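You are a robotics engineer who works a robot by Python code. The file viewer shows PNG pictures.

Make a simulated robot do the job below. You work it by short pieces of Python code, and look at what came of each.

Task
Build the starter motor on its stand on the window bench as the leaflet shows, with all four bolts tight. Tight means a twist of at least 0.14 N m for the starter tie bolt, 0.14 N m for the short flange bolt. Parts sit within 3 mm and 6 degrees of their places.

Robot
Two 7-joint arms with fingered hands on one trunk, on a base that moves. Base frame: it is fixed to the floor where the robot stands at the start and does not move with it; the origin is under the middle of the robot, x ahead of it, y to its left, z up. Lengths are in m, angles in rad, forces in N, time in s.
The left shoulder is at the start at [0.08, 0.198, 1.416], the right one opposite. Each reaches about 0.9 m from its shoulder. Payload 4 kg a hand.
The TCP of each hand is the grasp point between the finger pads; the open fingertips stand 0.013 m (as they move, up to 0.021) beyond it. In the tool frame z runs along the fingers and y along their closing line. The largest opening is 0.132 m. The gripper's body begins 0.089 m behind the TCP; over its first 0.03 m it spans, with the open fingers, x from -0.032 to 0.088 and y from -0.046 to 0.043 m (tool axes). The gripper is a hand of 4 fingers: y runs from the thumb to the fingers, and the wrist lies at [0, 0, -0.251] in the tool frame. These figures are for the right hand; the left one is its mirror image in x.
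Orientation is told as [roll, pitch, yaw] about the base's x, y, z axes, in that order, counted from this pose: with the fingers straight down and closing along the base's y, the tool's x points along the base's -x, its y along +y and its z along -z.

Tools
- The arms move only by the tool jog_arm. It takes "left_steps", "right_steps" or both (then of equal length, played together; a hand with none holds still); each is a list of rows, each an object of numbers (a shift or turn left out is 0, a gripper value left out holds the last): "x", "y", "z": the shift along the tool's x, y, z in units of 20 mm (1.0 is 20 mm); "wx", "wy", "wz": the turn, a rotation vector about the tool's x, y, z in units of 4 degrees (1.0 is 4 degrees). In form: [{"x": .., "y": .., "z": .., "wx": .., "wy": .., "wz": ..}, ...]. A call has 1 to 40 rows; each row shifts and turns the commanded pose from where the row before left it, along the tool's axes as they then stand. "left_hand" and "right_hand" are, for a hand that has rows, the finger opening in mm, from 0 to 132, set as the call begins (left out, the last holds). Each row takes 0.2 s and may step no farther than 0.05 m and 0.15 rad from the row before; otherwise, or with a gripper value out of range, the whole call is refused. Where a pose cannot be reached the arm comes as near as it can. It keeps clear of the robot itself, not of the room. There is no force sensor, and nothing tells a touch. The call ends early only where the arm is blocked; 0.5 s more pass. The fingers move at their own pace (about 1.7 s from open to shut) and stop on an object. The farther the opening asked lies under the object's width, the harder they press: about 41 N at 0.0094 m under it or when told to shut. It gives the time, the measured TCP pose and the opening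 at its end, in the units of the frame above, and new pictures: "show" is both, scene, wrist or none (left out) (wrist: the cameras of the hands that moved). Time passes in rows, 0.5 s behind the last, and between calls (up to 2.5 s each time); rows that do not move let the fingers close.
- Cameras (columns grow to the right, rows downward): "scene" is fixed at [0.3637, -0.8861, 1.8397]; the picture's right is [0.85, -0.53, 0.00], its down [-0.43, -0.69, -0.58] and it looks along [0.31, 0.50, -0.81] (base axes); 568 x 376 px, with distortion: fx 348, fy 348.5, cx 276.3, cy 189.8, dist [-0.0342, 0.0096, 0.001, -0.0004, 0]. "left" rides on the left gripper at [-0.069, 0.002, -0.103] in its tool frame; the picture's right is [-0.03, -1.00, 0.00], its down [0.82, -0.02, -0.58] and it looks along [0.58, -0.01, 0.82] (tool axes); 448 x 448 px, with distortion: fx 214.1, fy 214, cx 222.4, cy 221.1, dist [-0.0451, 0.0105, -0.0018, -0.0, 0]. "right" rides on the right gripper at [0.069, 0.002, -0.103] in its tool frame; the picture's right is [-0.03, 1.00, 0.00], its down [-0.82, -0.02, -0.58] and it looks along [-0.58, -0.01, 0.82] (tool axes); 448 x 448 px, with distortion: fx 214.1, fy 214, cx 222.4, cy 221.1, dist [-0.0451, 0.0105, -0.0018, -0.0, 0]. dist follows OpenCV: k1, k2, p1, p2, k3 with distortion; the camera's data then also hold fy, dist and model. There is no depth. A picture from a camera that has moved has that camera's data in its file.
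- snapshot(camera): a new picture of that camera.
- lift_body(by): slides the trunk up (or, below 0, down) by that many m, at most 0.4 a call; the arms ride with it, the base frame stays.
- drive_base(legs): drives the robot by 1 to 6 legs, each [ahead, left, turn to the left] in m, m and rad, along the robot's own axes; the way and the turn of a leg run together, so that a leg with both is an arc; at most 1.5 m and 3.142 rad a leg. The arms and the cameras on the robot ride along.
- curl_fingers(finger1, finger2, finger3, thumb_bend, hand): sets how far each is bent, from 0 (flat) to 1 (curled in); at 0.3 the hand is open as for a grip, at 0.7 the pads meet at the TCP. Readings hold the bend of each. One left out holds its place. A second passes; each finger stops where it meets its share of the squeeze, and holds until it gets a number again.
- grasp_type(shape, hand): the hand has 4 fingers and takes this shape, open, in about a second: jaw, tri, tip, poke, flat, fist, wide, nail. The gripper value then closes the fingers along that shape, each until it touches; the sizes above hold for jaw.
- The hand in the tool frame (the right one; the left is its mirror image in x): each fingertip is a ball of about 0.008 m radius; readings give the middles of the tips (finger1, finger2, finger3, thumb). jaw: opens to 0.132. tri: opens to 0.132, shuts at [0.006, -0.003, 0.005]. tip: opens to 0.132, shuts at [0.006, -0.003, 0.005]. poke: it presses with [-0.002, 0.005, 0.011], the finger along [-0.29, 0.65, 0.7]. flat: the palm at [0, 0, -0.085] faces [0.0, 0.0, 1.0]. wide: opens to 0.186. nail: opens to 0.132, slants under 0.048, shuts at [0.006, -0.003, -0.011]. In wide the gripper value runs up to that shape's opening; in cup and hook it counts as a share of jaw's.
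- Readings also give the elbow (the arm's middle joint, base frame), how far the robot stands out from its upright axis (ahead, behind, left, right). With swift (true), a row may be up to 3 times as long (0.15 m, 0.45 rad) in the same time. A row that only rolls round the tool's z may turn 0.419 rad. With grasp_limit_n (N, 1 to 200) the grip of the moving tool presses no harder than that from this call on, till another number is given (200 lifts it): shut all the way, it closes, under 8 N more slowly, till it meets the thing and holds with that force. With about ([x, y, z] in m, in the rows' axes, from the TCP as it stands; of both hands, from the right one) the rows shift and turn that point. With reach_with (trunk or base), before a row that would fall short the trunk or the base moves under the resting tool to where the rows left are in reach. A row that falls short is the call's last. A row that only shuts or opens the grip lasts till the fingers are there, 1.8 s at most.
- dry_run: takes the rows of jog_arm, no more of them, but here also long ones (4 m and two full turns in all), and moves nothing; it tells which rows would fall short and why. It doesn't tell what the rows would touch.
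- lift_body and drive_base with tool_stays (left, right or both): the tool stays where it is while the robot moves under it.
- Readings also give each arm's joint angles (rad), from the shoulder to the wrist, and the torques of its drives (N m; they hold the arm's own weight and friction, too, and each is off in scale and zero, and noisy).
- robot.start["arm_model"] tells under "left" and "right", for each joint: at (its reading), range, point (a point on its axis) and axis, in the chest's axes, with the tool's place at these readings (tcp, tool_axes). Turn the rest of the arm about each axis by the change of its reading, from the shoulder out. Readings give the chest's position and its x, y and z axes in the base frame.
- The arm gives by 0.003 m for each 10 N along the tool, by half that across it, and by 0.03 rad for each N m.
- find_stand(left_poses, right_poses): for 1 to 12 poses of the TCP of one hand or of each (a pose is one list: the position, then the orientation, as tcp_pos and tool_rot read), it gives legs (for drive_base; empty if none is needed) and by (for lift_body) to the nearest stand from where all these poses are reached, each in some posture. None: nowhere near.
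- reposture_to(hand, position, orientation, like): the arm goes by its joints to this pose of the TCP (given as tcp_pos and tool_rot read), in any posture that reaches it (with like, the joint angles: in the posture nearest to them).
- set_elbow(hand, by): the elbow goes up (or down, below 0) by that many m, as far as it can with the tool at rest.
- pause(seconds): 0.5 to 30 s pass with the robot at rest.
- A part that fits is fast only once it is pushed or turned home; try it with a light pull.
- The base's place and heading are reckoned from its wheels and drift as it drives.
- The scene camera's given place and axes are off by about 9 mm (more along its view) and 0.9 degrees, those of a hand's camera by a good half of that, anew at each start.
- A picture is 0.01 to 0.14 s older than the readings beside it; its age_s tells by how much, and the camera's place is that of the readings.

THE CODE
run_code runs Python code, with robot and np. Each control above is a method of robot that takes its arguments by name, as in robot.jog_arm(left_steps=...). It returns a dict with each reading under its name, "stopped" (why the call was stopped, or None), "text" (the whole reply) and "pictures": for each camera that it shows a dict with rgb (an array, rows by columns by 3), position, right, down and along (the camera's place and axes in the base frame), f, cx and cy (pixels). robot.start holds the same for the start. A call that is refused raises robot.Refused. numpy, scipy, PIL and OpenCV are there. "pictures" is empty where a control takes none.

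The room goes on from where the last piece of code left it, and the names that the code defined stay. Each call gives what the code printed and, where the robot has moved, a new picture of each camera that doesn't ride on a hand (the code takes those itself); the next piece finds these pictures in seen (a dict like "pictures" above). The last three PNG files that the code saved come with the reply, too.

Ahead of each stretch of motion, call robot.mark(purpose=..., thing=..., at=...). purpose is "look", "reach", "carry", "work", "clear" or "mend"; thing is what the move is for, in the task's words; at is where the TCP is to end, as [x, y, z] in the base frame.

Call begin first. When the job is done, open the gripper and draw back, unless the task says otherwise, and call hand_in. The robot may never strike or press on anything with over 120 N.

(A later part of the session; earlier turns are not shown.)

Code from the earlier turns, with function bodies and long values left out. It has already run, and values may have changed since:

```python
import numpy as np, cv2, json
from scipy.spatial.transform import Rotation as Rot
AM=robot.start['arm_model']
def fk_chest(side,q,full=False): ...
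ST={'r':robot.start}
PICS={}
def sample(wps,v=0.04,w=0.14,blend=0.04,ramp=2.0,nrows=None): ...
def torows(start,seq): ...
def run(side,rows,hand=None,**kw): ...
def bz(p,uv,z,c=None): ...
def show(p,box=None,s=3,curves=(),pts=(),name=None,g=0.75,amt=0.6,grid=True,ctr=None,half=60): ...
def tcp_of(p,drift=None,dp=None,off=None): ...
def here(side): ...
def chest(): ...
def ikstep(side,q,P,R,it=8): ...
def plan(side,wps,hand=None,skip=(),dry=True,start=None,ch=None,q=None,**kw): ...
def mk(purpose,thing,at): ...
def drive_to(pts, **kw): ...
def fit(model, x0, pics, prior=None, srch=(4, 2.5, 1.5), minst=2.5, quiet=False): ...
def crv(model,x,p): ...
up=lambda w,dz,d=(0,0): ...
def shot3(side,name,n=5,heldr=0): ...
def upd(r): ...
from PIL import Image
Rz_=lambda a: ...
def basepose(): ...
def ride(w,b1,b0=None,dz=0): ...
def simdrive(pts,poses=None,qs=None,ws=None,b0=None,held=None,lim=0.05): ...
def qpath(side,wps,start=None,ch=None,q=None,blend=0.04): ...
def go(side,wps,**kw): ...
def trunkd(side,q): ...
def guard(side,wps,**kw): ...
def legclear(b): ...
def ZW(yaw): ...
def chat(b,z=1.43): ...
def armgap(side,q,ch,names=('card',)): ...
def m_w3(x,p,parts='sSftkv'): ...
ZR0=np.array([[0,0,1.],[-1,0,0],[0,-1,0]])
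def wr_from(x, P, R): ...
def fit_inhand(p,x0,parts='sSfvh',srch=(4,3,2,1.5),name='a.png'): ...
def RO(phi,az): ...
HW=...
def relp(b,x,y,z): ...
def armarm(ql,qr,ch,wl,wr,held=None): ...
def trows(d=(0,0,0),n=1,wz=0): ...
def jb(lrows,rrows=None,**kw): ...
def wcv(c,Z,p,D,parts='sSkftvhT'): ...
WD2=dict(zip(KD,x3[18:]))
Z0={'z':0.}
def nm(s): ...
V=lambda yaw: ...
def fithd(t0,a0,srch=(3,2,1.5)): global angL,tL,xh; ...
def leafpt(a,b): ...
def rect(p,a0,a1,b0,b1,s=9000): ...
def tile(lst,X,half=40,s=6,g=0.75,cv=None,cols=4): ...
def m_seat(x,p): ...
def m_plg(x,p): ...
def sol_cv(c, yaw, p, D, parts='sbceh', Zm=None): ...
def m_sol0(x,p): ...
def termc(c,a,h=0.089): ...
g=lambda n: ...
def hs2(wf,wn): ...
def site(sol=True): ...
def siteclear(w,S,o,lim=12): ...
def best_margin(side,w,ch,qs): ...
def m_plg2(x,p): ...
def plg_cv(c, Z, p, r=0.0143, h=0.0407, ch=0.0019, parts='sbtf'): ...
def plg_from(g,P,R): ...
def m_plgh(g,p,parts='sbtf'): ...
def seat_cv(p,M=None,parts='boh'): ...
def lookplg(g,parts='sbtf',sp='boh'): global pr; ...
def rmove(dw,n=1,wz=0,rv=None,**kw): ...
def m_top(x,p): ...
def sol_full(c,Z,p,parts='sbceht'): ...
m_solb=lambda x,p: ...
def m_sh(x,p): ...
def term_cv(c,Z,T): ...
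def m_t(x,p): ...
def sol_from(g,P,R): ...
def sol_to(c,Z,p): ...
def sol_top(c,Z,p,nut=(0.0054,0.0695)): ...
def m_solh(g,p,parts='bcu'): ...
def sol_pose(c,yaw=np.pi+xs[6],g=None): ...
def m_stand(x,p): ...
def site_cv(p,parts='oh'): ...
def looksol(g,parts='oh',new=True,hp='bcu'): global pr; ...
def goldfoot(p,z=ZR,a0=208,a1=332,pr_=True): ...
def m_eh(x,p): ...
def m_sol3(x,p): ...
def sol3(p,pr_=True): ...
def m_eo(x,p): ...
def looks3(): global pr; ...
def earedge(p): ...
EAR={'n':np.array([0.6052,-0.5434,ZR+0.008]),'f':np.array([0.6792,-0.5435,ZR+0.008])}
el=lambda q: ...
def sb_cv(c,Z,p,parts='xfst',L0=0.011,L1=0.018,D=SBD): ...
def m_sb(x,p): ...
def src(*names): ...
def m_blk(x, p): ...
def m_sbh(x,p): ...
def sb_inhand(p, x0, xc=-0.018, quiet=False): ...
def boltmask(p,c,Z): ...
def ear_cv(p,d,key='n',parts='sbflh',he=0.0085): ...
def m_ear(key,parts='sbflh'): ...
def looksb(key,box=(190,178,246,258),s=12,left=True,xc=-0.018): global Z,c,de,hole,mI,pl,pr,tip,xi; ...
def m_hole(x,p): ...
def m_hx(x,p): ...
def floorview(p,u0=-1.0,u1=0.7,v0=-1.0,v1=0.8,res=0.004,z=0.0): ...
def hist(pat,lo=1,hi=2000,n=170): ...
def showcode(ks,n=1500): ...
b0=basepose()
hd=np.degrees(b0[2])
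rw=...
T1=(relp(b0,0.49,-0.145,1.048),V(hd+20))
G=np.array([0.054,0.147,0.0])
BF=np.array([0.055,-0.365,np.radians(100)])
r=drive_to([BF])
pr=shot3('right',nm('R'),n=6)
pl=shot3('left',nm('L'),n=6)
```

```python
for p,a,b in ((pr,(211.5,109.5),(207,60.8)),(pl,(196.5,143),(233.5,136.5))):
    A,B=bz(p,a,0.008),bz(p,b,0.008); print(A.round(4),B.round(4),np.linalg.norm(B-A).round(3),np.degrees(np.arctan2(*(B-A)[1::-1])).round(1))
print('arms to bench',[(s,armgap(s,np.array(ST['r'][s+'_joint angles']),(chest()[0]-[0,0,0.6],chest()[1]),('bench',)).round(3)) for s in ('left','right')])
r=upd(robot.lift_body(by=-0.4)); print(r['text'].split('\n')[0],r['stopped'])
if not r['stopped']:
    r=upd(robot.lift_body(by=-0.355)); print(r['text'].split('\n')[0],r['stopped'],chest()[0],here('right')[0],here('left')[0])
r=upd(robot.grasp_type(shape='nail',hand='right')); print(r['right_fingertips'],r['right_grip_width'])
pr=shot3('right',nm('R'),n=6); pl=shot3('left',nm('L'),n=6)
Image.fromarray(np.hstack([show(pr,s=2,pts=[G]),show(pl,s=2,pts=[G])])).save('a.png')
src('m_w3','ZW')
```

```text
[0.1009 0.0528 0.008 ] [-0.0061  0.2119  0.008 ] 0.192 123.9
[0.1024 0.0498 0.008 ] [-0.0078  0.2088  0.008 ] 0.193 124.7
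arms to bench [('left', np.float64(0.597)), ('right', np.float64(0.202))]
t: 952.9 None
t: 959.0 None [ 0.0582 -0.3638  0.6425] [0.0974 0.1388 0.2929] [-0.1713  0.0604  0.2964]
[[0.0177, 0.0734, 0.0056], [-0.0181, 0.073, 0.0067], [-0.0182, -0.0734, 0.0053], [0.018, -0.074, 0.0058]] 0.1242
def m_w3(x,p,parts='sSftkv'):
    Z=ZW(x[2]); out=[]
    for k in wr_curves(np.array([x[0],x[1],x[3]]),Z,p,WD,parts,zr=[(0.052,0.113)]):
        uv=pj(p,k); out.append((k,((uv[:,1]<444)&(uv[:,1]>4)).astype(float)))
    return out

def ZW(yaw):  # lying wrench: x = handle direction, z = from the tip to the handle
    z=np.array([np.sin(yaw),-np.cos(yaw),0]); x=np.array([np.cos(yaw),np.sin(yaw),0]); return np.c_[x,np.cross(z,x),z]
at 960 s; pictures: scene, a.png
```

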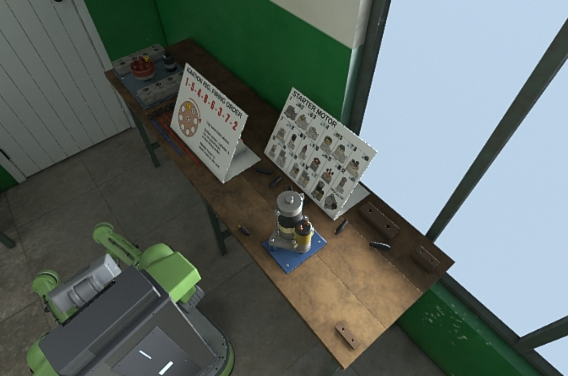

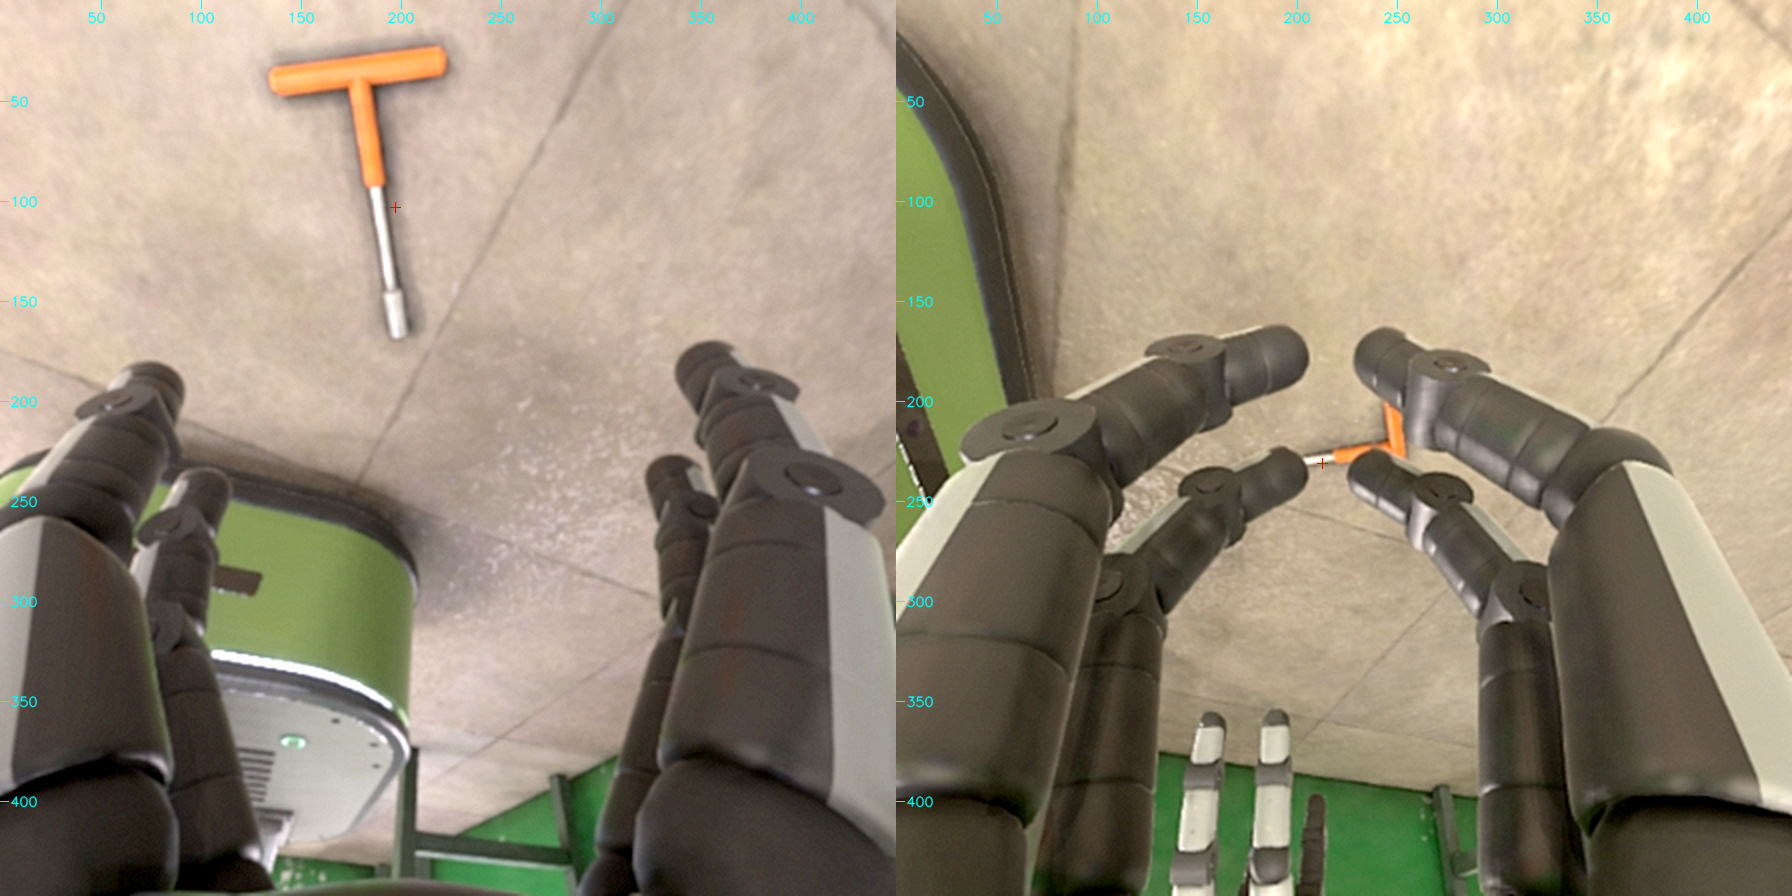

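```python
mW=lambda x,p:m_w3(x,p,'sSftkvh')
A=bz(pr,(199,168.5),0.008); B=bz(pr,(179,35),0.008); az=np.arctan2(*(B-A)[1::-1])
x4=fit(mW,[A[0],A[1],az+np.pi/2,0.0078],[pr],prior=[0.005,0.005,0.03,0.003],srch=(4,3,2,1.5)); print(np.degrees(x4[2]))
for n in ('R147','R148','R149','R150','R151','R152','R153','R154','R186','R194'):
    p=PICS[n]; print(n,p['t'],tcp_of(p)[0].round(4),p['P'].round(4),(np.array(p['tips'])*1000).round(1).tolist())
Image.fromarray(np.hstack([show(PICS[n],box=(130,0,310,360),s=2,g=0.7) for n in ('R148','R149','R151','R152','R154')])).save('a.png')
show(pr,box=(120,10,240,180),s=5,curves=crv(mW,x4,pr),name='b.png');
```

```text
fit [ 102.9   54.1 3751.3    4.6] +- [0.34 0.23 2.72 1.07] rms px 0.36 n 107
214.93455155157523
R147 515.2 [0.8601 0.1792 0.803 ] [0.8334 0.2769 0.8032] [[18.0, 70.7, 6.8], [-17.2, 67.9, 8.5], [-17.9, -66.9, 8.6], [18.3, -70.3, 6.7]]
R148 519.4 [0.859  0.1766 0.7661] [0.8326 0.2741 0.7658] [[18.6, 23.9, -11.3], [-18.2, 24.2, -11.1], [-17.8, -23.4, -11.2], [18.0, -23.7, -10.3]]
R149 521.7 [0.859  0.1757 0.7576] [0.833  0.2743 0.7585] [[18.6, 23.9, -11.3], [-18.2, 24.2, -11.1], [-17.8, -23.4, -11.2], [17.7, -24.3, -11.4]]
R150 522.4 [0.8586 0.1763 0.7571] [0.8326 0.2748 0.758 ] [[17.5, 16.6, -10.5], [-17.9, 15.9, -10.7], [-17.6, -16.1, -11.0], [17.5, -16.9, -11.5]]
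R151 523.6 [0.8574 0.1764 0.7558] [0.8305 0.274  0.7564] [[17.8, 10.7, -12.0], [-18.8, 7.4, -11.4], [-17.1, -10.2, -11.7], [18.1, -14.1, -12.0]]
R152 524.8 [0.8585 0.1769 0.7686] [0.8317 0.2752 0.7686] [[17.8, 10.7, -12.0], [-18.8, 7.4, -11.4], [-17.1, -10.2, -11.7], [18.1, -14.1, -12.0]]
R153 528.9 [0.9015 0.0634 1.1854] [0.8864 0.1668 1.186 ] [[17.8, 10.7, -12.0], [-18.1, 8.2, -10.1], [-17.1, -10.2, -11.7], [18.2, -13.3, -12.1]]
R154 535.8 [ 0.7981 -0.7724  1.1858] [ 0.8727 -0.6726  1.1855] [[17.8, 10.7, -12.0], [-18.1, 8.2, -10.1], [-17.1, -10.2, -11.7], [18.2, -13.3, -12.1]]
R186 637.7 [ 0.5892 -0.465   1.09  ] [ 0.6328 -0.3939  1.0902] [[18.0, 23.2, -10.8], [-18.0, 23.4, -9.8], [-18.0, -23.0, -10.5], [17.9, -22.5, -11.0]]
R194 693.5 [ 0.6903 -0.4645  1.1316] [ 0.7361 -0.3805  1.1317] [[18.7, 11.1, -11.0], [-17.3, 8.5, -11.3], [-18.0, -8.8, -12.3], [17.7, -11.8, -10.8]]
b.png R299 box (120, 10, 240, 180) s 5
at 960 s; pictures: a.png, b.png
```

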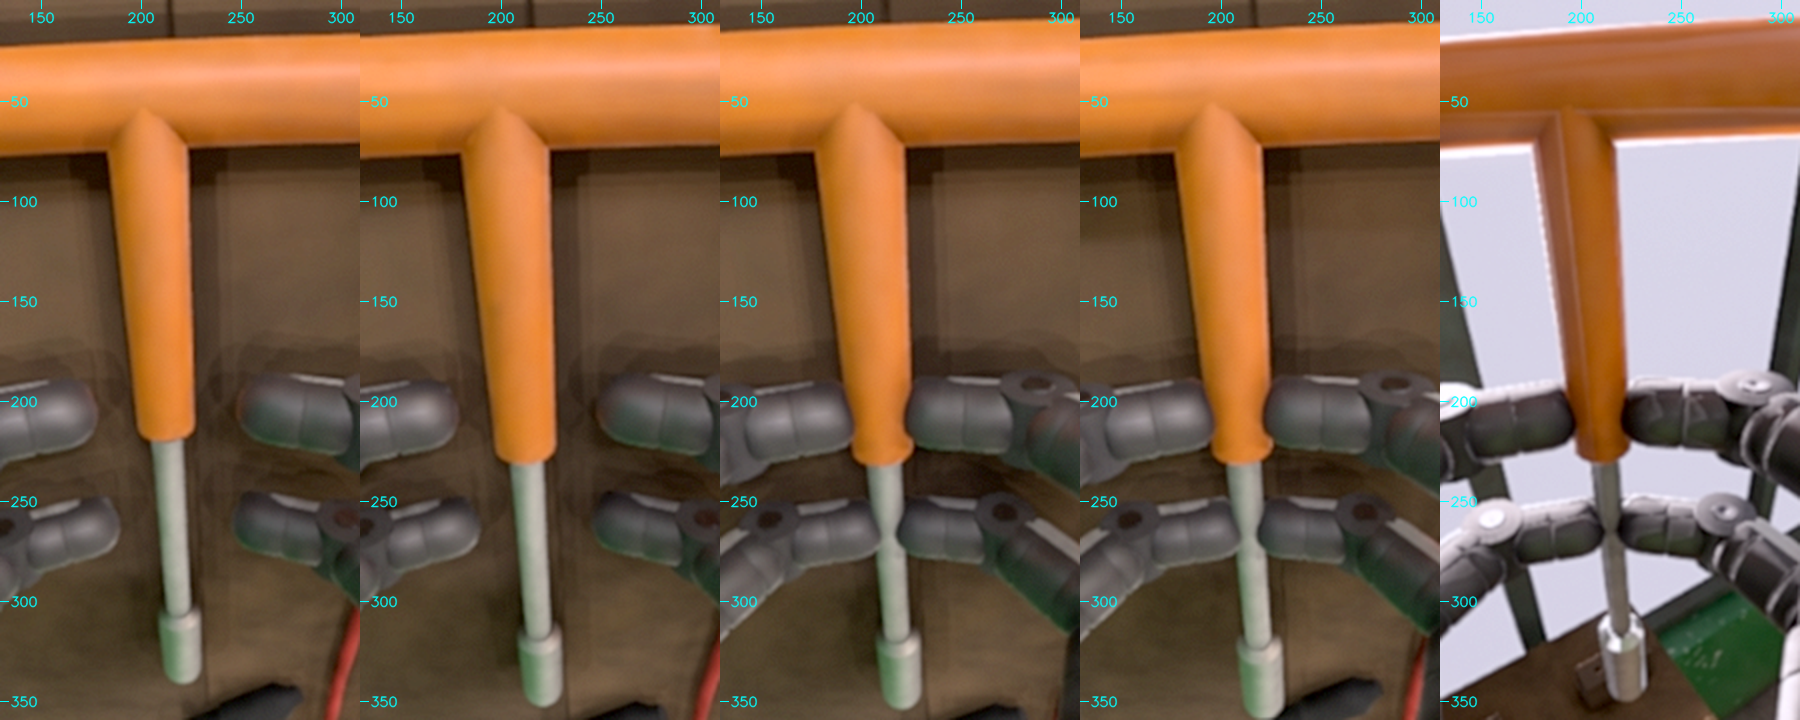

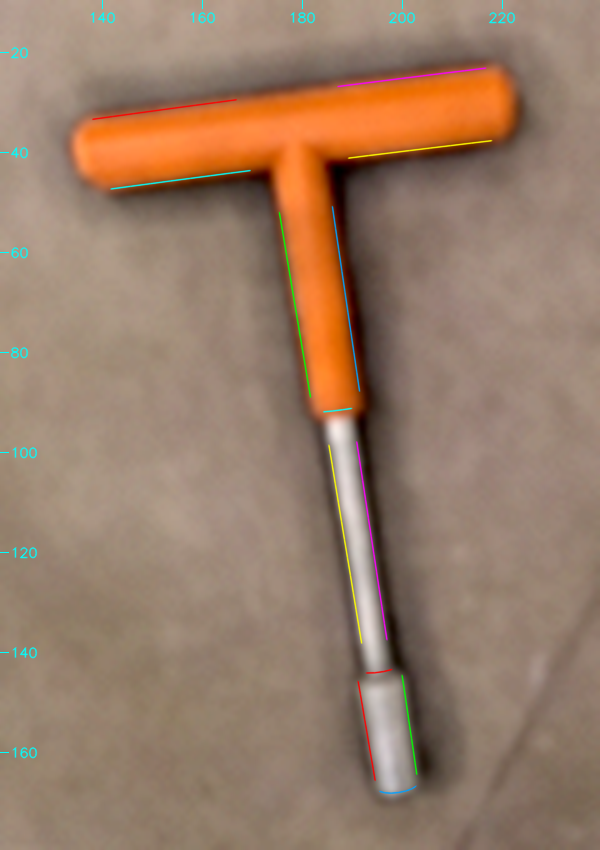

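```python
x4=fit(mW,np.r_[x4[:3],0.0078],[pr],prior=[0.005,0.005,0.03,0.0003],srch=(3,2,1.5))
def floorgrip(x,zt=-0.0025):
    Z=ZW(x[2]); g=np.array([x[0],x[1],0])+0.114*Z[:,2]; return (np.array([g[0],g[1],zt]),V(np.degrees(x[2])-90))
wn=floorgrip(x4); rw=[up(wn,0.10),up(wn,0.014)]
print(wn[0],guard('right',rw)); qe=plan('right',rw,hand=32); print(armarm(np.array(ST['r']['left_joint angles']),qe,chest(),0.011,0.03))
t_=robot.dry_run(right_steps=torows(here('right'),sample([here('right')]+rw+[wn])))['text'].split('\n')[0]; print(t_); assert 'every row' in t_
mk('mend','socket wrench',wn[0])
r=go('right',rw,hand=32,v=0.03,ramp=3,post=1,grasp_limit_n=14); print(r['right_fingertips'],chest()[0],r['right_joint torques'])
pr=shot3('right',nm('R'),n=8); pl=shot3('left',nm('L'),n=6)
x3=fit(mW,x4,[pr],prior=[0.004,0.004,0.02,0.003],srch=(7,5,3,2,1.5))
P,R=tcp_of(pr); print('shaft in tool',(R.T@(np.array([x3[0],x3[1],x3[3]])+0.114*ZW(x3[2])[:,2]-P)*1000).round(1),R.T@ZW(x3[2])[:,2])
show(pr,box=(110,0,330,360),s=3,curves=crv(mW,x3,pr),name='a.png');
```

```text
fit [ 103.5   54.  3751.7    7.7] +- [0.31 0.24 2.94 0.3 ] rms px 0.41 n 109
[ 0.0382  0.1474 -0.0025] 0.118
right 10 rows; every row is in reach | close: {} of 29 | ik 0.0002 [-0.26  0.08  0.66  0.56  0.46 -1.56  1.88]
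0.141
every row is in reach
right 13 rows; at [0.039  0.1484 0.0128] err mm [0.8 0.9 1.3] deg [ 0.09 -0.28  0.16] grip 0.0314 q [-0.26, 0.073, 0.7, 0.555, 0.463, -1.581, 1.892] t 963.5
[[0.0184, 0.0238, -0.0107], [-0.0183, 0.0232, -0.0114], [-0.0185, -0.0242, -0.0102], [0.0188, -0.0235, -0.0113]] [ 0.0581 -0.3634  0.6365] [-0.68, 12.88, 10.66, 5.41, 0.03, 0.01, 0.09]
fit [ 104.3   54.5 3752.1    6.7] +- [0.11 0.08 0.86 0.33] rms px 0.31 n 90
shaft in tool [-0.3 -0.4  6.2] [ 1.      0.0025 -0.0015]
a.png R300 box (110, 0, 330, 360) s 3
at 964 s; pictures: scene, a.png
```

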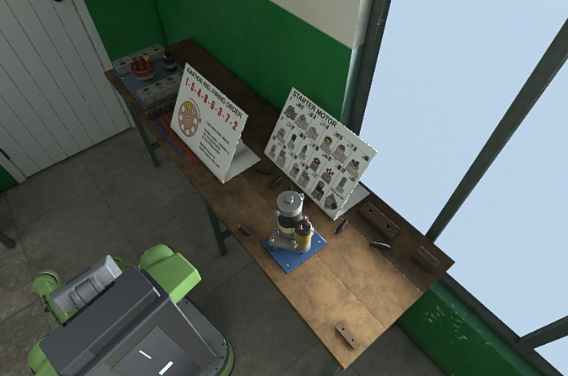

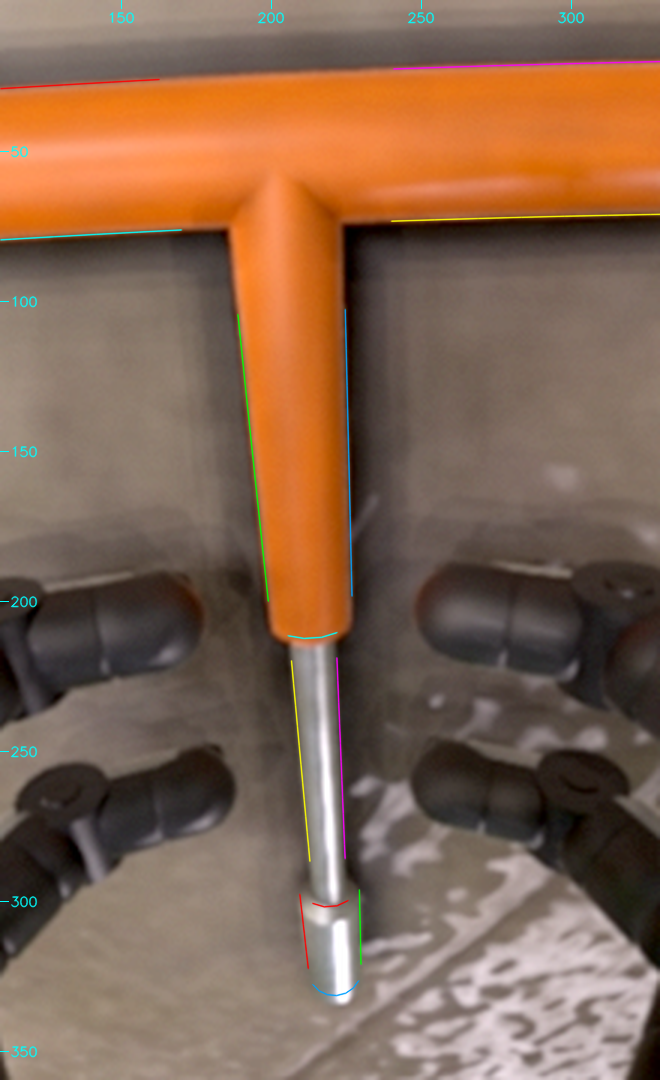

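```python
tq0=np.array(ST['r']['right_joint torques'])
r=run('right',trows((-0.3,-0.4,9),2)+trows((0,0,8.4),3)); print(np.array(r['right_joint torques'])-tq0)
pr=shot3('right',nm('R'),n=8)
x3=fit(mW,x3,[pr],prior=[0.004,0.004,0.02,0.003],srch=(5,3,2,1.5))
P,R=tcp_of(pr); e=R.T@(np.array([x3[0],x3[1],x3[3]])+0.114*ZW(x3[2])[:,2]-P)*1000; print('shaft in tool',e.round(1),P)
ims=[show(pr,box=(130,0,310,370),s=3,curves=crv(mW,x3,pr))]
if abs(e[1])<1.5 and -12.5<e[2]<-10.0:
    r=upd(robot.jog_arm(right_steps=[Z0]*7,right_hand=0,grasp_limit_n=14)); print(r['right_fingertips'],r['right_grip_width'],r['right_joint torques'])
    pr=shot3('right',nm('R'),n=8); ims.append(show(pr,box=(130,0,310,370),s=3))
Image.fromarray(np.hstack(ims)).save('a.png')
```

```text
[ 0.3  -0.32 -1.11 -0.59 -0.29  0.57 -0.06]
fit [ 104.3   55.3 3752.3    5.7] +- [0.1  0.07 0.74 0.24] rms px 0.31 n 87
shaft in tool [-0.5  0.9 -9. ] [ 0.038   0.1486 -0.0033]
at 965 s; pictures: scene, a.png
```

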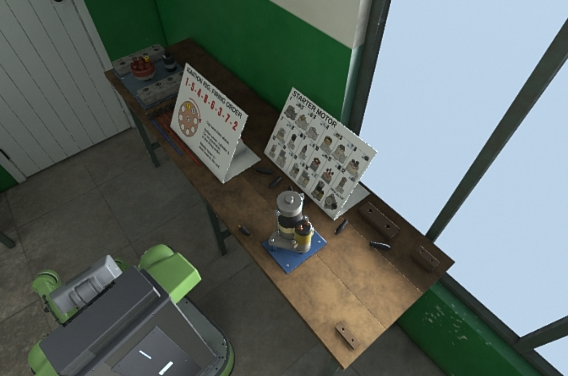

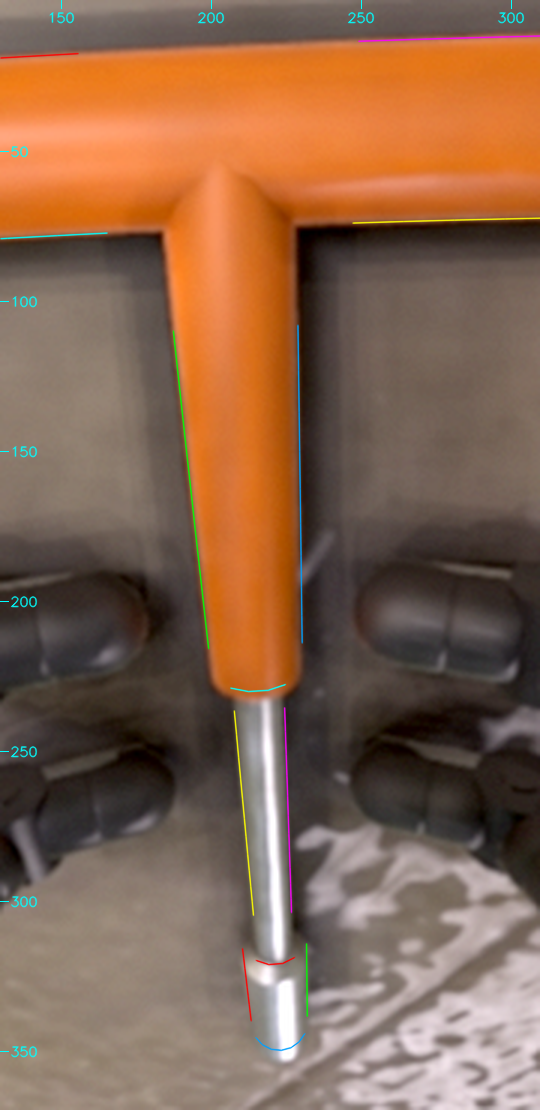

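```python
p=PICS['R149']; x_=fit(mW,[0.8625,0.2925,-0.01,0.7678],[p],prior=[0.004,0.004,0.03,0.003],srch=(7,5,3,2,1.5)); P,R=tcp_of(p); print('first pick',(R.T@(np.array([x_[0],x_[1],x_[3]])+0.114*ZW(x_[2])[:,2]-P)*1000).round(1))
r=upd(robot.jog_arm(right_steps=[Z0]*7,right_hand=0,grasp_limit_n=14)); print(r['right_fingertips'],r['right_grip_width'],r['right_joint torques'],r['t'])
p0=pr; pr=shot3('right',nm('R'),n=8)
Image.fromarray(np.hstack([show(p,box=(130,0,310,370),s=3) for p in (p0,pr,PICS['R151'])])).save('a.png')
```

```text
fit [863.  293.3 -27.5 766.9] +- [0.12 0.09 1.01 0.23] rms px 0.31 n 86
first pick [-3.6 -0.5 -9.4]
[[0.0183, 0.0121, -0.0129], [-0.0179, 0.0089, -0.0123], [-0.0176, -0.0098, -0.0119], [0.0177, -0.0124, -0.0116]] 0.0093 [-0.09, 11.11, 9.82, 5.2, -0.18, -0.19, 0.03] 966.6
at 967 s; pictures: scene, a.png
```

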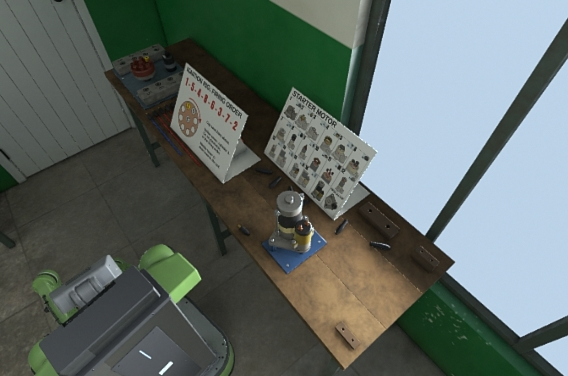

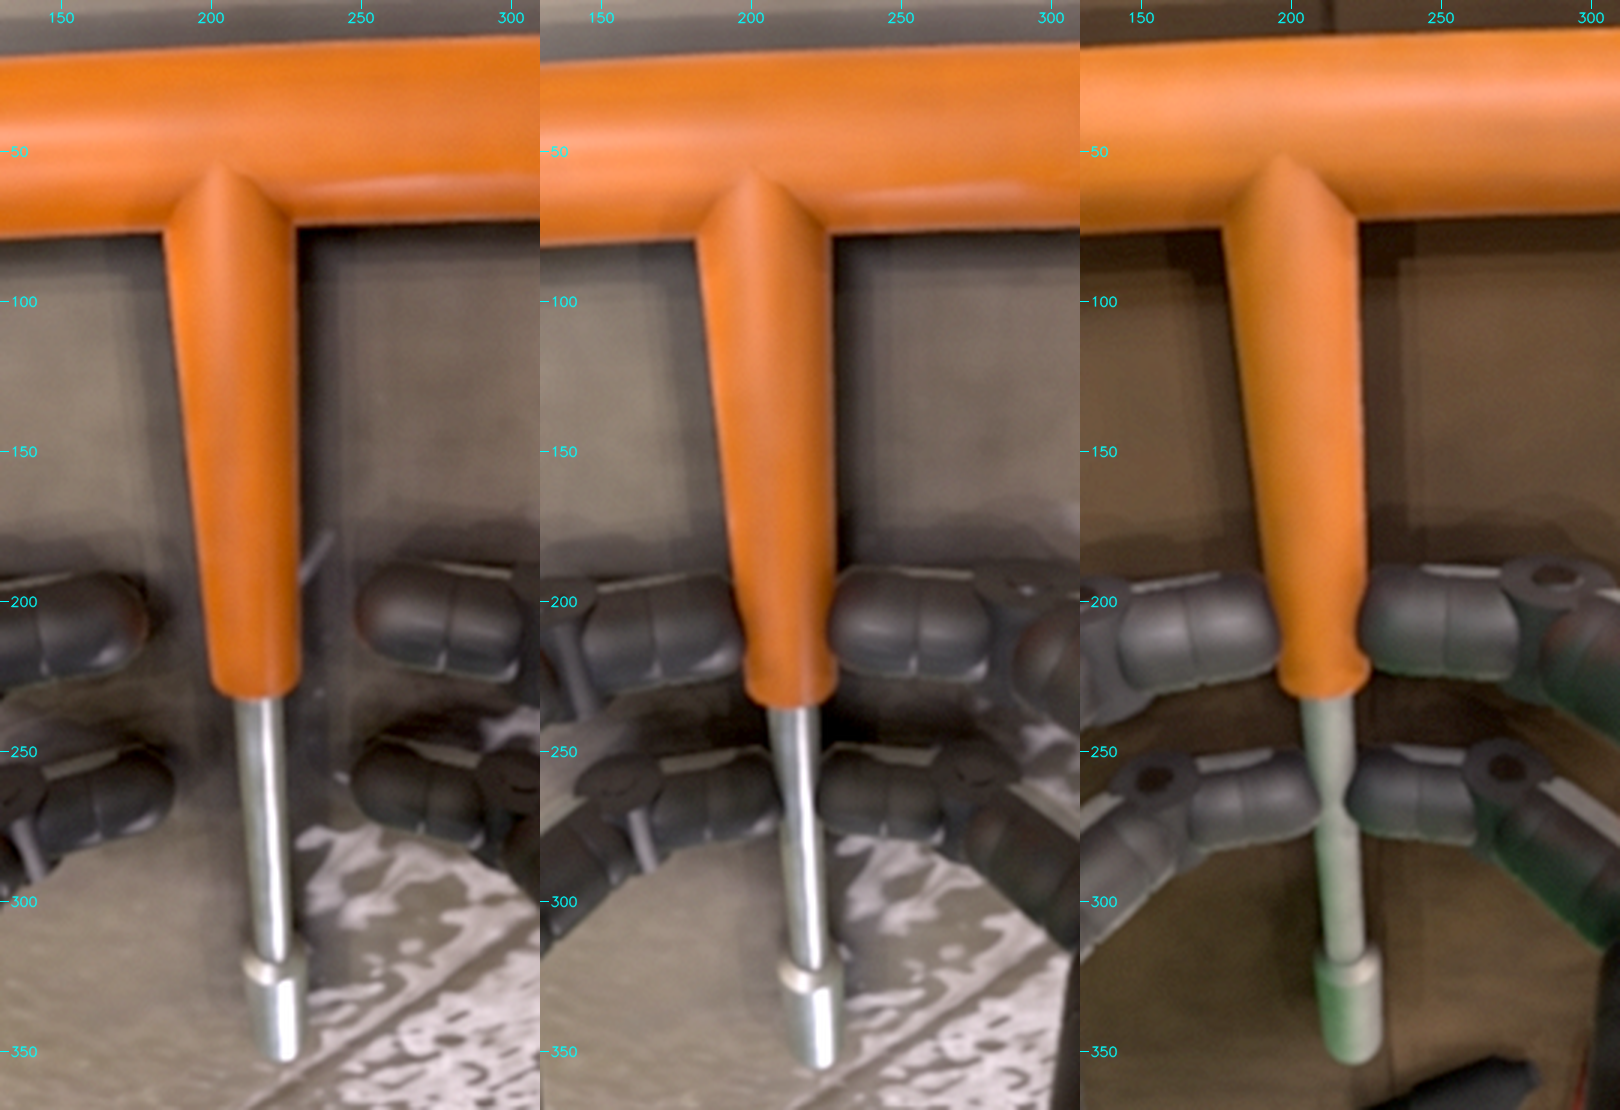

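```python
import io, contextlib
x_=np.array([-0.1138,0.0008,-0.0112,0.0,-0.012,-0.015])
def ih(p,x0,parts='sSfvh'):
    with contextlib.redirect_stdout(io.StringIO()): x=fit_inhand(p,x0,parts,name=None)
    c=Rot.from_rotvec(x[3:]).as_matrix()@ZR0[:,2]
    print(p['name'],p['t'],'far/near (y,z)',[((x[:3]+c*(k-x[0])/c[0])[1:]*1000).round(1).tolist() for k in (-0.018,0.018)],'tip x',round(x[0]*1000,1),'turn',np.degrees(x[3:]).round(1),'tips z',(np.array(p['tips'])[:,2]*1000).round(1),'y',(np.array(p['tips'])[:,1]*1000).round(1)); return x
for i in range(151,172):
    n='R%d'%i
    if n in PICS: x_=ih(PICS[n],x_)
XT=ih(pr,np.array([-0.1145,0.0005,-0.0105,0.0,0,0]))
```

```text
R151 523.6 far/near (y,z) [[-1.1, -11.0], [-1.1, -10.5]] tip x -113.9 turn [ 1.6 -0.8  0. ] tips z [-12.  -11.4 -11.7 -12. ] y [ 10.7   7.4 -10.2 -14.1]
R152 524.8 far/near (y,z) [[-1.0, -11.6], [-1.2, -9.7]] tip x -113.8 turn [ 1.2 -3.  -0.3] tips z [-12.  -11.4 -11.7 -12. ] y [ 10.7   7.4 -10.2 -14.1]
R153 528.9 far/near (y,z) [[-0.5, -8.5], [-1.0, -7.9]] tip x -113.8 turn [ 1.8 -1.1 -0.8] tips z [-12.  -10.1 -11.7 -12.1] y [ 10.7   8.2 -10.2 -13.3]
R154 535.8 far/near (y,z) [[-1.1, -3.8], [-1.9, -1.1]] tip x -111.8 turn [ 0.8 -4.2 -1.2] tips z [-12.  -10.1 -11.7 -12.1] y [ 10.7   8.2 -10.2 -13.3]
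R155 540.6 far/near (y,z) [[-0.7, -5.0], [-1.5, -4.8]] tip x -112.9 turn [ 0.8 -0.4 -1.4] tips z [-12.  -10.1 -12.1 -12.1] y [ 10.7   8.2  -8.2 -13.3]
R156 543.2 far/near (y,z) [[-0.6, -6.2], [-1.5, -8.1]] tip x -113.9 turn [-1.9  3.  -1.4] tips z [-12.  -10.2 -11.  -11.5] y [ 10.7   8.2 -10.5 -13.9]
R157 544.5 far/near (y,z) [[-0.5, -5.9], [-1.4, -7.7]] tip x -113.9 turn [-2.2  2.9 -1.4] tips z [-12.  -10.2 -11.  -11.5] y [ 10.7   8.2 -10.5 -13.9]
R158 546.3 far/near (y,z) [[-0.5, -6.0], [-1.6, -7.7]] tip x -113.9 turn [-1.7  2.7 -1.7] tips z [-12.  -10.2 -11.  -11.5] y [ 10.7   8.2 -10.5 -13.9]
R159 549.9 far/near (y,z) [[-0.5, -5.7], [-1.6, -7.4]] tip x -113.9 turn [-1.8  2.7 -1.7] tips z [-12.  -10.8 -11.  -11.5] y [ 10.7   8.1 -10.5 -13.9]
R160 551.5 far/near (y,z) [[-0.6, -5.5], [-1.6, -7.0]] tip x -113.9 turn [ 0.3  2.3 -1.7] tips z [-12.  -10.8 -11.  -11.5] y [ 10.7   8.1 -10.5 -13.9]
R161 555.2 far/near (y,z) [[-0.7, -5.2], [-1.9, -6.4]] tip x -113.3 turn [ 2.7  1.9 -1.9] tips z [-11.9 -10.8 -11.  -11.5] y [ 10.6   8.1 -10.5 -13.9]
R162 557.2 far/near (y,z) [[-0.6, -5.8], [-1.8, -7.0]] tip x -113.6 turn [ 0.6  2.  -2. ] tips z [-11.9 -10.8 -11.  -11.5] y [ 10.6   8.1 -10.5 -13.9]
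R163 559.0 far/near (y,z) [[-0.6, -5.8], [-1.8, -7.3]] tip x -113.7 turn [ 0.1  2.4 -1.9] tips z [-12.4 -10.8 -11.  -11.5] y [ 10.4   8.1 -10.5 -13.9]
R164 562.2 far/near (y,z) [[-0.9, -2.0], [-2.4, -1.9]] tip x -113.9 turn [ 0.7 -0.1 -2.4] tips z [-11.9 -10.3 -10.7  -9.9] y [  9.9   8.1 -10.5 -14.6]
R165 564.1 far/near (y,z) [[1.0, -2.5], [-0.6, -2.7]] tip x -113.6 turn [ 1.3  0.3 -2.7] tips z [-14.5 -10.1 -10.9 -11. ] y [  2.2   5.   -7.  -10.1]
R166 565.5 far/near (y,z) [[2.0, -1.2], [0.0, -1.7]] tip x -114.0 turn [ 0.5  0.8 -3.1] tips z [-12.8 -10.1 -10.9 -11.9] y [ 4.   5.  -7.  -9.8]
R167 565.5 far/near (y,z) [[2.1, -0.8], [0.0, -0.9]] tip x -113.7 turn [ 1.6  0.2 -3.4] tips z [-12.8 -10.1 -10.9 -11.9] y [ 4.   5.  -7.  -9.8]
R168 565.5 far/near (y,z) [[2.1, -0.0], [-0.2, 0.2]] tip x -113.6 turn [-0.7 -0.3 -3.6] tips z [-12.8 -10.1 -10.9 -11.9] y [ 4.   5.  -7.  -9.8]
R169 566.3 far/near (y,z) [[2.3, -1.3], [0.1, -0.4]] tip x -113.8 turn [ 0.8 -1.5 -3.4] tips z [-12.8 -10.1 -10.9 -11.9] y [ 4.   5.  -7.  -9.8]
R170 567.9 far/near (y,z) [[1.2, 6.7], [0.0, 8.5]] tip x -113.6 turn [ 0.5 -2.9 -1.8] tips z [-11.2 -10.5 -10.9  -9.9] y [ 25.7  25.2 -26.  -25.7]
R171 569.0 far/near (y,z) [[-1.0, 10.8], [-1.8, 14.3]] tip x -111.0 turn [ 1.1 -5.7 -1.2] tips z [-11.2 -10.5 -10.9  -9.9] y [ 25.7  25.2 -26.  -25.7]
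R302 966.6 far/near (y,z) [[0.1, -11.9], [0.3, -11.4]] tip x -115.2 turn [ 0.3 -0.7  0.3] tips z [-12.9 -12.3 -11.9 -11.6] y [ 12.1   8.9  -9.8 -12.4]
at 967 s; pictures: none, as the robot has not moved
```

```python
BN=np.array([0.6050,-0.5433,0.8817]); BFar=np.array([0.6790,-0.5435,0.8817])
def RHw(tip,az,h=0.1145,zt=-0.0135):
    R=RO(90,az); return (np.array(tip)-R@np.array([-h,0,zt]),R)
def LHw(tip,yaw,dz=0.0): return (np.array(tip)+[0,0,0.1908+0.005+dz],V(yaw))
bF=basepose(); chF=chest(); hR=here('right'); hL=here('left'); qr0=np.array(ST['r']['right_joint angles']); ql0=np.array(ST['r']['left_joint angles']); rgL=np.array(AM['left']['range']); rgR=np.array(AM['right']['range'])
def evalstand(B,cz,back=0.04,v=False):
    B=np.array(B); hF=np.degrees(bF[2]); hB=np.degrees(B[2]); dz=chF[0][2]-cz
    tipB=BN+[-back,-0.01,0.02]; wR=RHw(tipB,90); wL=LHw(tipB,0,0.0)
    wRf=ride(wR,bF,B,dz); wLf=ride(wL,bF,B,dz); a0=np.degrees(np.arctan2(hR[1][1,0],hR[1][0,0])); a1=90+hF-hB
    rw=[up(hR,0.04),((hR[0]+wRf[0])/2*[1,1,0]+[0,0,wRf[0][2]*0.8],RO(40,a0+(a1-a0)*0.4)),wRf]
    Qr=qpath('right',rw,blend=0.04); Ql=qpath('left',[up(wLf,0.04),wLf],blend=0.02); ch=chat(B,cz)
    Qr2=qpath('right',[RHw(BN-[0,0,0.008],90),RHw(BN+[0,-0.045,0.02],90),RHw(BFar+[0,-0.045,0.02],90),RHw(BFar-[0,0,0.008],90)],start=wR,ch=ch,q=Qr[-1])
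    Ql2=qpath('left',[LHw(BN,0,-0.008),LHw(BN,0,0.02),LHw(BFar,0,0.02),LHw(BFar,0,-0.008)],start=wL,ch=ch,q=Ql[-1])
    e=[np.linalg.norm(fk_chest('right',Qr2[-1])[0]@ch[1].T+ch[0]-RHw(BFar-[0,0,0.008],90)[0]),np.linalg.norm(fk_chest('left',Ql2[-1])[0]@ch[1].T+ch[0]-LHw(BFar,0,-0.008)[0])]
    g=[min(trunkd(s,q) for q in Q) for s,Q in (('right',Qr),('right',Qr2),('left',Ql),('left',Ql2))]
    m=[np.minimum(Q-rg[:,0],rg[:,1]-Q)[:,:6].min() for Q,rg in ((Qr2,rgR),(Ql2,rgL))]
    print(B[:2],round(hB),cz,'guard',np.round(g,3),'lim',np.round(m,2),'e',np.round(e,4),Qr2[-1].round(2),Ql2[-1].round(2),legclear(B))
    return rw,wRf,wLf
for B in ((0.165,-0.555,27),(0.165,-0.60,20),(0.14,-0.60,15),(0.14,-0.64,10),(0.165,-0.64,15),(0.14,-0.555,20),(0.14,-0.68,5),(0.17,-0.68,10)):
    evalstand((B[0],B[1],np.radians(B[2])),1.42)
```

```text
[ 0.165 -0.555] 27 1.42 guard [0.028 0.084 0.11  0.167] lim [0.24 0.09] e [0.0002 0.0001] [ 0.73 -0.16  0.68  0.71  2.31 -2.28  0.47] [-0.84  0.62  0.59  0.69  2.21  2.43  1.01] 0.161
[ 0.165 -0.6  ] 20 1.42 guard [0.043 0.073 0.111 0.155] lim [0.54 0.07] e [0.0002 0.0001] [ 0.42 -0.11  0.59  0.76  2.21 -2.01  0.34] [-0.66  0.37  0.87  0.7   2.13  2.53  0.87] 0.104
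[ 0.14 -0.6 ] 15 1.42 guard [0.059 0.093 0.111 0.154] lim [0.59 0.07] e [0.0001 0.0001] [ 0.3   0.08  0.49  0.63  2.2  -1.96  0.27] [-0.56  0.4   0.84  0.7   2.14  2.52  0.87] 0.116
[ 0.14 -0.64] 10 1.42 guard [0.079 0.11  0.111 0.138] lim [0.57 0.04] e [0.0001 0.0001] [ 0.09  0.18  0.4   0.61  2.17 -1.8   0.18] [-0.41  0.23  0.99  0.74  2.08  2.6   0.74] 0.098
[ 0.165 -0.64 ] 15 1.42 guard [0.065 0.087 0.111 0.142] lim [0.65 0.04] e [0.0001 0.0001] [ 0.2  -0.03  0.51  0.76  2.17 -1.83  0.25] [-0.5   0.2   1.02  0.75  2.07  2.61  0.74] 0.073
[ 0.14  -0.555] 20 1.42 guard [0.042 0.088 0.111 0.169] lim [0.45 0.09] e [0.0001 0.0001] [ 0.53  0.03  0.56  0.61  2.26 -2.16  0.38] [-0.72  0.61  0.59  0.69  2.2   2.44  1.01] 0.155
[ 0.14 -0.68] 5 1.42 guard [0.099 0.131 0.11  0.117] lim [0.5  0.01] e [0.0002 0.0001] [-0.1   0.34  0.28  0.53  2.16 -1.67  0.08] [-0.24  0.09  1.11  0.8   2.02  2.67  0.6 ] 0.099
[ 0.17 -0.68] 10 1.42 guard [0.088 0.108 0.11  0.123] lim [0.71 0.  ] e [0.0001 0.0001] [-0.02  0.07  0.43  0.74  2.14 -1.67  0.17] [-0.34  0.04  1.16  0.82  2.    2.69  0.59] 0.057
at 967 s; pictures: none, as the robot has not moved
```

```python
for B in ((0.11,-0.62,12),(0.12,-0.65,8),(0.11,-0.64,10),(0.10,-0.60,12)):
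    rw,wRf,wLf=evalstand((B[0],B[1],np.radians(B[2])),1.42,back=0.035)
BS=np.array([0.11,-0.635,np.radians(10)])
rw,wRf,wLf=evalstand(BS,1.42,back=0.035)
Qr=qpath('right',rw,blend=0.04); print(np.round([trunkd('right',q) for q in Qr],3)); print(Qr[::3].round(2)); print(wRf[0],wLf[0],Rz_(-bF[2])@(wRf[0]-np.r_[bF[:2],0]))
sq=sample([hR]+rw,v=0.02,w=0.1,blend=0.04,ramp=0); print('tip z',[round((w[0]+w[1]@[-0.115,0,-0.011])[2],3) for w in sq])
Ql=qpath('left',[up(wLf,0.04),wLf],blend=0.02); print(Ql[::3].round(2)); print(armarm(ql0,Qr[-1],chF,0.011,0.01,HW))
print(robot.dry_run(right_steps=torows(hR,sq))['text'].split('\n')[0]); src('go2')
```

```text
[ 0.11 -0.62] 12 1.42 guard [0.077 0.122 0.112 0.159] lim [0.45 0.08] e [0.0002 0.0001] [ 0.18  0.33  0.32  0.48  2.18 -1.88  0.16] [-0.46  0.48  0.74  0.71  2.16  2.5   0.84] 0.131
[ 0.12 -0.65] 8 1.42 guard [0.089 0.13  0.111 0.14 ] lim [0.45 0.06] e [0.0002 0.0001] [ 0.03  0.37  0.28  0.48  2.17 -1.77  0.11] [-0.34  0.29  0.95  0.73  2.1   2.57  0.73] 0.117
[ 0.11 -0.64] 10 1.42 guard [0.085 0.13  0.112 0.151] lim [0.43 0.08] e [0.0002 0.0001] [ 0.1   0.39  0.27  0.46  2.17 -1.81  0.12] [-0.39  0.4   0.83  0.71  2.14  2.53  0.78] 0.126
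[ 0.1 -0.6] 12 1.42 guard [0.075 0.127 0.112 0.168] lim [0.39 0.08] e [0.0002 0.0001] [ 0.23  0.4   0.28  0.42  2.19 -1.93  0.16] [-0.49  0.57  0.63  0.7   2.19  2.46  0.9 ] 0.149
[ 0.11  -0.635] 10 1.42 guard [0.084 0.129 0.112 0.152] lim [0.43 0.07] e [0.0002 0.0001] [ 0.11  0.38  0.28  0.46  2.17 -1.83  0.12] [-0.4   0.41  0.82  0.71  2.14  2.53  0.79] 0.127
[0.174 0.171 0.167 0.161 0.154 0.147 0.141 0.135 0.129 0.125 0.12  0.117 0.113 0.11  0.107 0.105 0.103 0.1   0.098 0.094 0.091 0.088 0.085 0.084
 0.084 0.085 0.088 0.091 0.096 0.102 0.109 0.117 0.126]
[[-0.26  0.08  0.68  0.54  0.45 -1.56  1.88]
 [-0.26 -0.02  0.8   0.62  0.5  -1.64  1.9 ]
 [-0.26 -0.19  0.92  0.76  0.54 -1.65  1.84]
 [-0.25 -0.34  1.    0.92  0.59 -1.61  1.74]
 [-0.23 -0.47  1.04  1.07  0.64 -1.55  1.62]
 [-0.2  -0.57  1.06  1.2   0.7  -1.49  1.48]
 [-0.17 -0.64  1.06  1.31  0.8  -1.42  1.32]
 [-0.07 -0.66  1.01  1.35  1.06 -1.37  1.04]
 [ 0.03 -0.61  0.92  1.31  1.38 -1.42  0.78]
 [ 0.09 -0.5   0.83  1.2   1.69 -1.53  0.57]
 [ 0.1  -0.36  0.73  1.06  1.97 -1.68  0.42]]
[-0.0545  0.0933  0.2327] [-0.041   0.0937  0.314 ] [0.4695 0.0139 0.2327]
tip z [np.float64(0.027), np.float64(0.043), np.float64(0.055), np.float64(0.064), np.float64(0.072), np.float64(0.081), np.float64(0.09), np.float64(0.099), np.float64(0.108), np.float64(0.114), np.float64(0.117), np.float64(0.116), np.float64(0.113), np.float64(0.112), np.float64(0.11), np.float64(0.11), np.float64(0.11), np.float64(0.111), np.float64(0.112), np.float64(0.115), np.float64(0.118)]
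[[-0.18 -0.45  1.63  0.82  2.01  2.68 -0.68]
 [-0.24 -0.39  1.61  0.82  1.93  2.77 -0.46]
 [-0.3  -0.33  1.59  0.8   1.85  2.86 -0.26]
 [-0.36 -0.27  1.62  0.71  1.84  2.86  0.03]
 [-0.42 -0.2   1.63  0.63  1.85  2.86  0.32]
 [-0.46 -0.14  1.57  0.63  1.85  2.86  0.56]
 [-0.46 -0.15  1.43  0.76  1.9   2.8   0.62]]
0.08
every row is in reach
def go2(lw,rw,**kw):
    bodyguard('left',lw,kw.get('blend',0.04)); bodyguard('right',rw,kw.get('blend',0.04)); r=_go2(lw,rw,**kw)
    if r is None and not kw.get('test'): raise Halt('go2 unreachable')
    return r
at 967 s; pictures: scene
```

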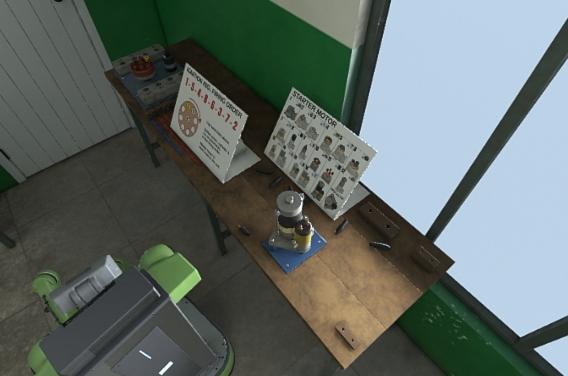

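```python
hF=np.degrees(bF[2]); tipC=relp(bF,0.505,-0.07,0.118); azC=hF+80
wRc=RHw(tipC,azC,zt=-0.011); wLc=LHw(tipC,azC-90,0.045)
a0=np.degrees(np.arctan2(hR[1][1,0],hR[1][0,0]))
rw=[up(hR,0.04),((hR[0]+wRc[0])/2*[1,1,0]+[0,0,0.175],RO(40,a0+(azC-a0)*0.4)),wRc]
lw=[(relp(bF,0.50,0.11,0.345),V(hF-55)),(relp(bF,0.51,0.03,0.365),V(hF-25)),wLc]
sr=sample([hR]+rw,blend=0.04,ramp=3,nrows=20); sl=[hL]*7+sample([hL]+lw,blend=0.04,ramp=3,nrows=15); sr=sr+[sr[-1]]*2
C,CR=chF; ql,qr=ql0.copy(),qr0.copy(); out=[]
for a,b in zip(sl,sr):
    for _ in range(3): ql,e1=ikstep('left',ql,CR.T@(a[0]-C),CR.T@a[1]); qr,e2=ikstep('right',qr,CR.T@(b[0]-C),CR.T@b[1])
    out.append((armarm(ql,qr,chF,0.03,0.01,HW),round(trunkd('left',ql),3),round(trunkd('right',qr),3),round(float(e1),4)))
print(out,ql.round(2),qr.round(2))
LR,RR=torows(hL,sl),torows(hR,sr); print(robot.dry_run(left_steps=LR,right_steps=RR)['text'].split('\n')[0], max(np.linalg.norm([k.get(a,0) for a in ('wx','wy','wz')]) for k in RR)*4)
```

```text
[(0.141, np.float64(0.109), np.float64(0.176), 0.0), (0.14, np.float64(0.109), np.float64(0.17), 0.0), (0.142, np.float64(0.109), np.float64(0.154), 0.0), (0.149, np.float64(0.109), np.float64(0.138), 0.0), (0.16, np.float64(0.109), np.float64(0.125), 0.0), (0.158, np.float64(0.109), np.float64(0.115), 0.0), (0.154, np.float64(0.109), np.float64(0.106), 0.0), (0.136, np.float64(0.111), np.float64(0.098), 0.0), (0.124, np.float64(0.114), np.float64(0.091), 0.0001), (0.112, np.float64(0.12), np.float64(0.086), 0.0), (0.104, np.float64(0.129), np.float64(0.083), 0.0), (0.1, np.float64(0.137), np.float64(0.084), 0.0), (0.096, np.float64(0.145), np.float64(0.088), 0.0), (0.089, np.float64(0.15), np.float64(0.095), 0.0), (0.083, np.float64(0.156), np.float64(0.104), 0.0), (0.079, np.float64(0.161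), np.float64(0.116), 0.0), (0.069, np.float64(0.167), np.float64(0.13), 0.0), (0.053, np.float64(0.174), np.float64(0.143), 0.0), (0.036, np.float64(0.181), np.float64(0.152), 0.0), (0.03, np.float64(0.188), np.float64(0.155), 0.0), (0.032, np.float64(0.192), np.float64(0.155), 0.0), (0.034, np.float64(0.193), np.float64(0.155), 0.0)] [-0.56  0.27  1.22  0.56  1.85  2.86  0.66] [ 0.27 -0.05  0.64  0.71  2.23 -2.04  0.41]
every row is in reach 6.5639586105946774
at 967 s; pictures: scene
```

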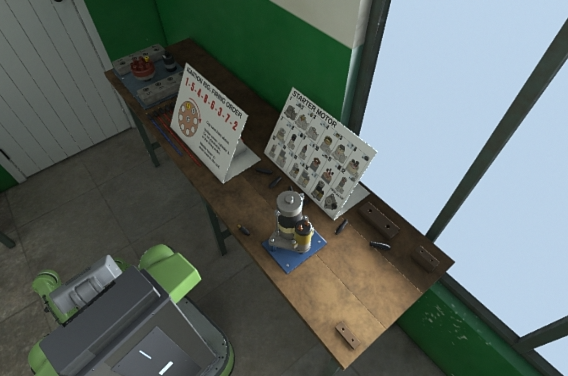

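```python
mk('mend','socket wrench',wRc[0])
r=jb(LR,RR,left_hand=30); print(r['text'].split('\n')[0],r['right_fingertips'],chest()[0],r['left_joint angles'],r['right_joint angles'])
pr=shot3('right',nm('R'),n=8); XT=ih(pr,XT)
pl=shot3('left',nm('L'),n=6)
P,R=tcp_of(pr); cw,Zw=wr_from(XT,P,R)
Image.fromarray(np.hstack([show(pr,s=2,curves=[k for k in wcv(cw,Zw,pr,WD2)]),show(pl,s=2,curves=wcv(cw,Zw,pl,WD2))])).save('a.png')
```

```text
t: 972.1 [[0.0183, 0.0121, -0.0129], [-0.0179, 0.0089, -0.0123], [-0.0176, -0.0098, -0.0119], [0.0177, -0.0124, -0.0116]] [ 0.0577 -0.3641  0.634 ] [-0.552, 0.274, 1.375, 0.34, 2.054, 2.634, 0.857] [0.267, -0.047, 0.649, 0.698, 2.231, -2.04, 0.41]
R303 972.1 far/near (y,z) [[0.2, -9.8], [0.2, -8.6]] tip x -115.1 turn [-1.1 -1.8  0.1] tips z [-12.9 -12.3 -11.9 -11.6] y [ 12.1   8.9  -9.8 -12.4]
at 972 s; pictures: scene, a.png
```

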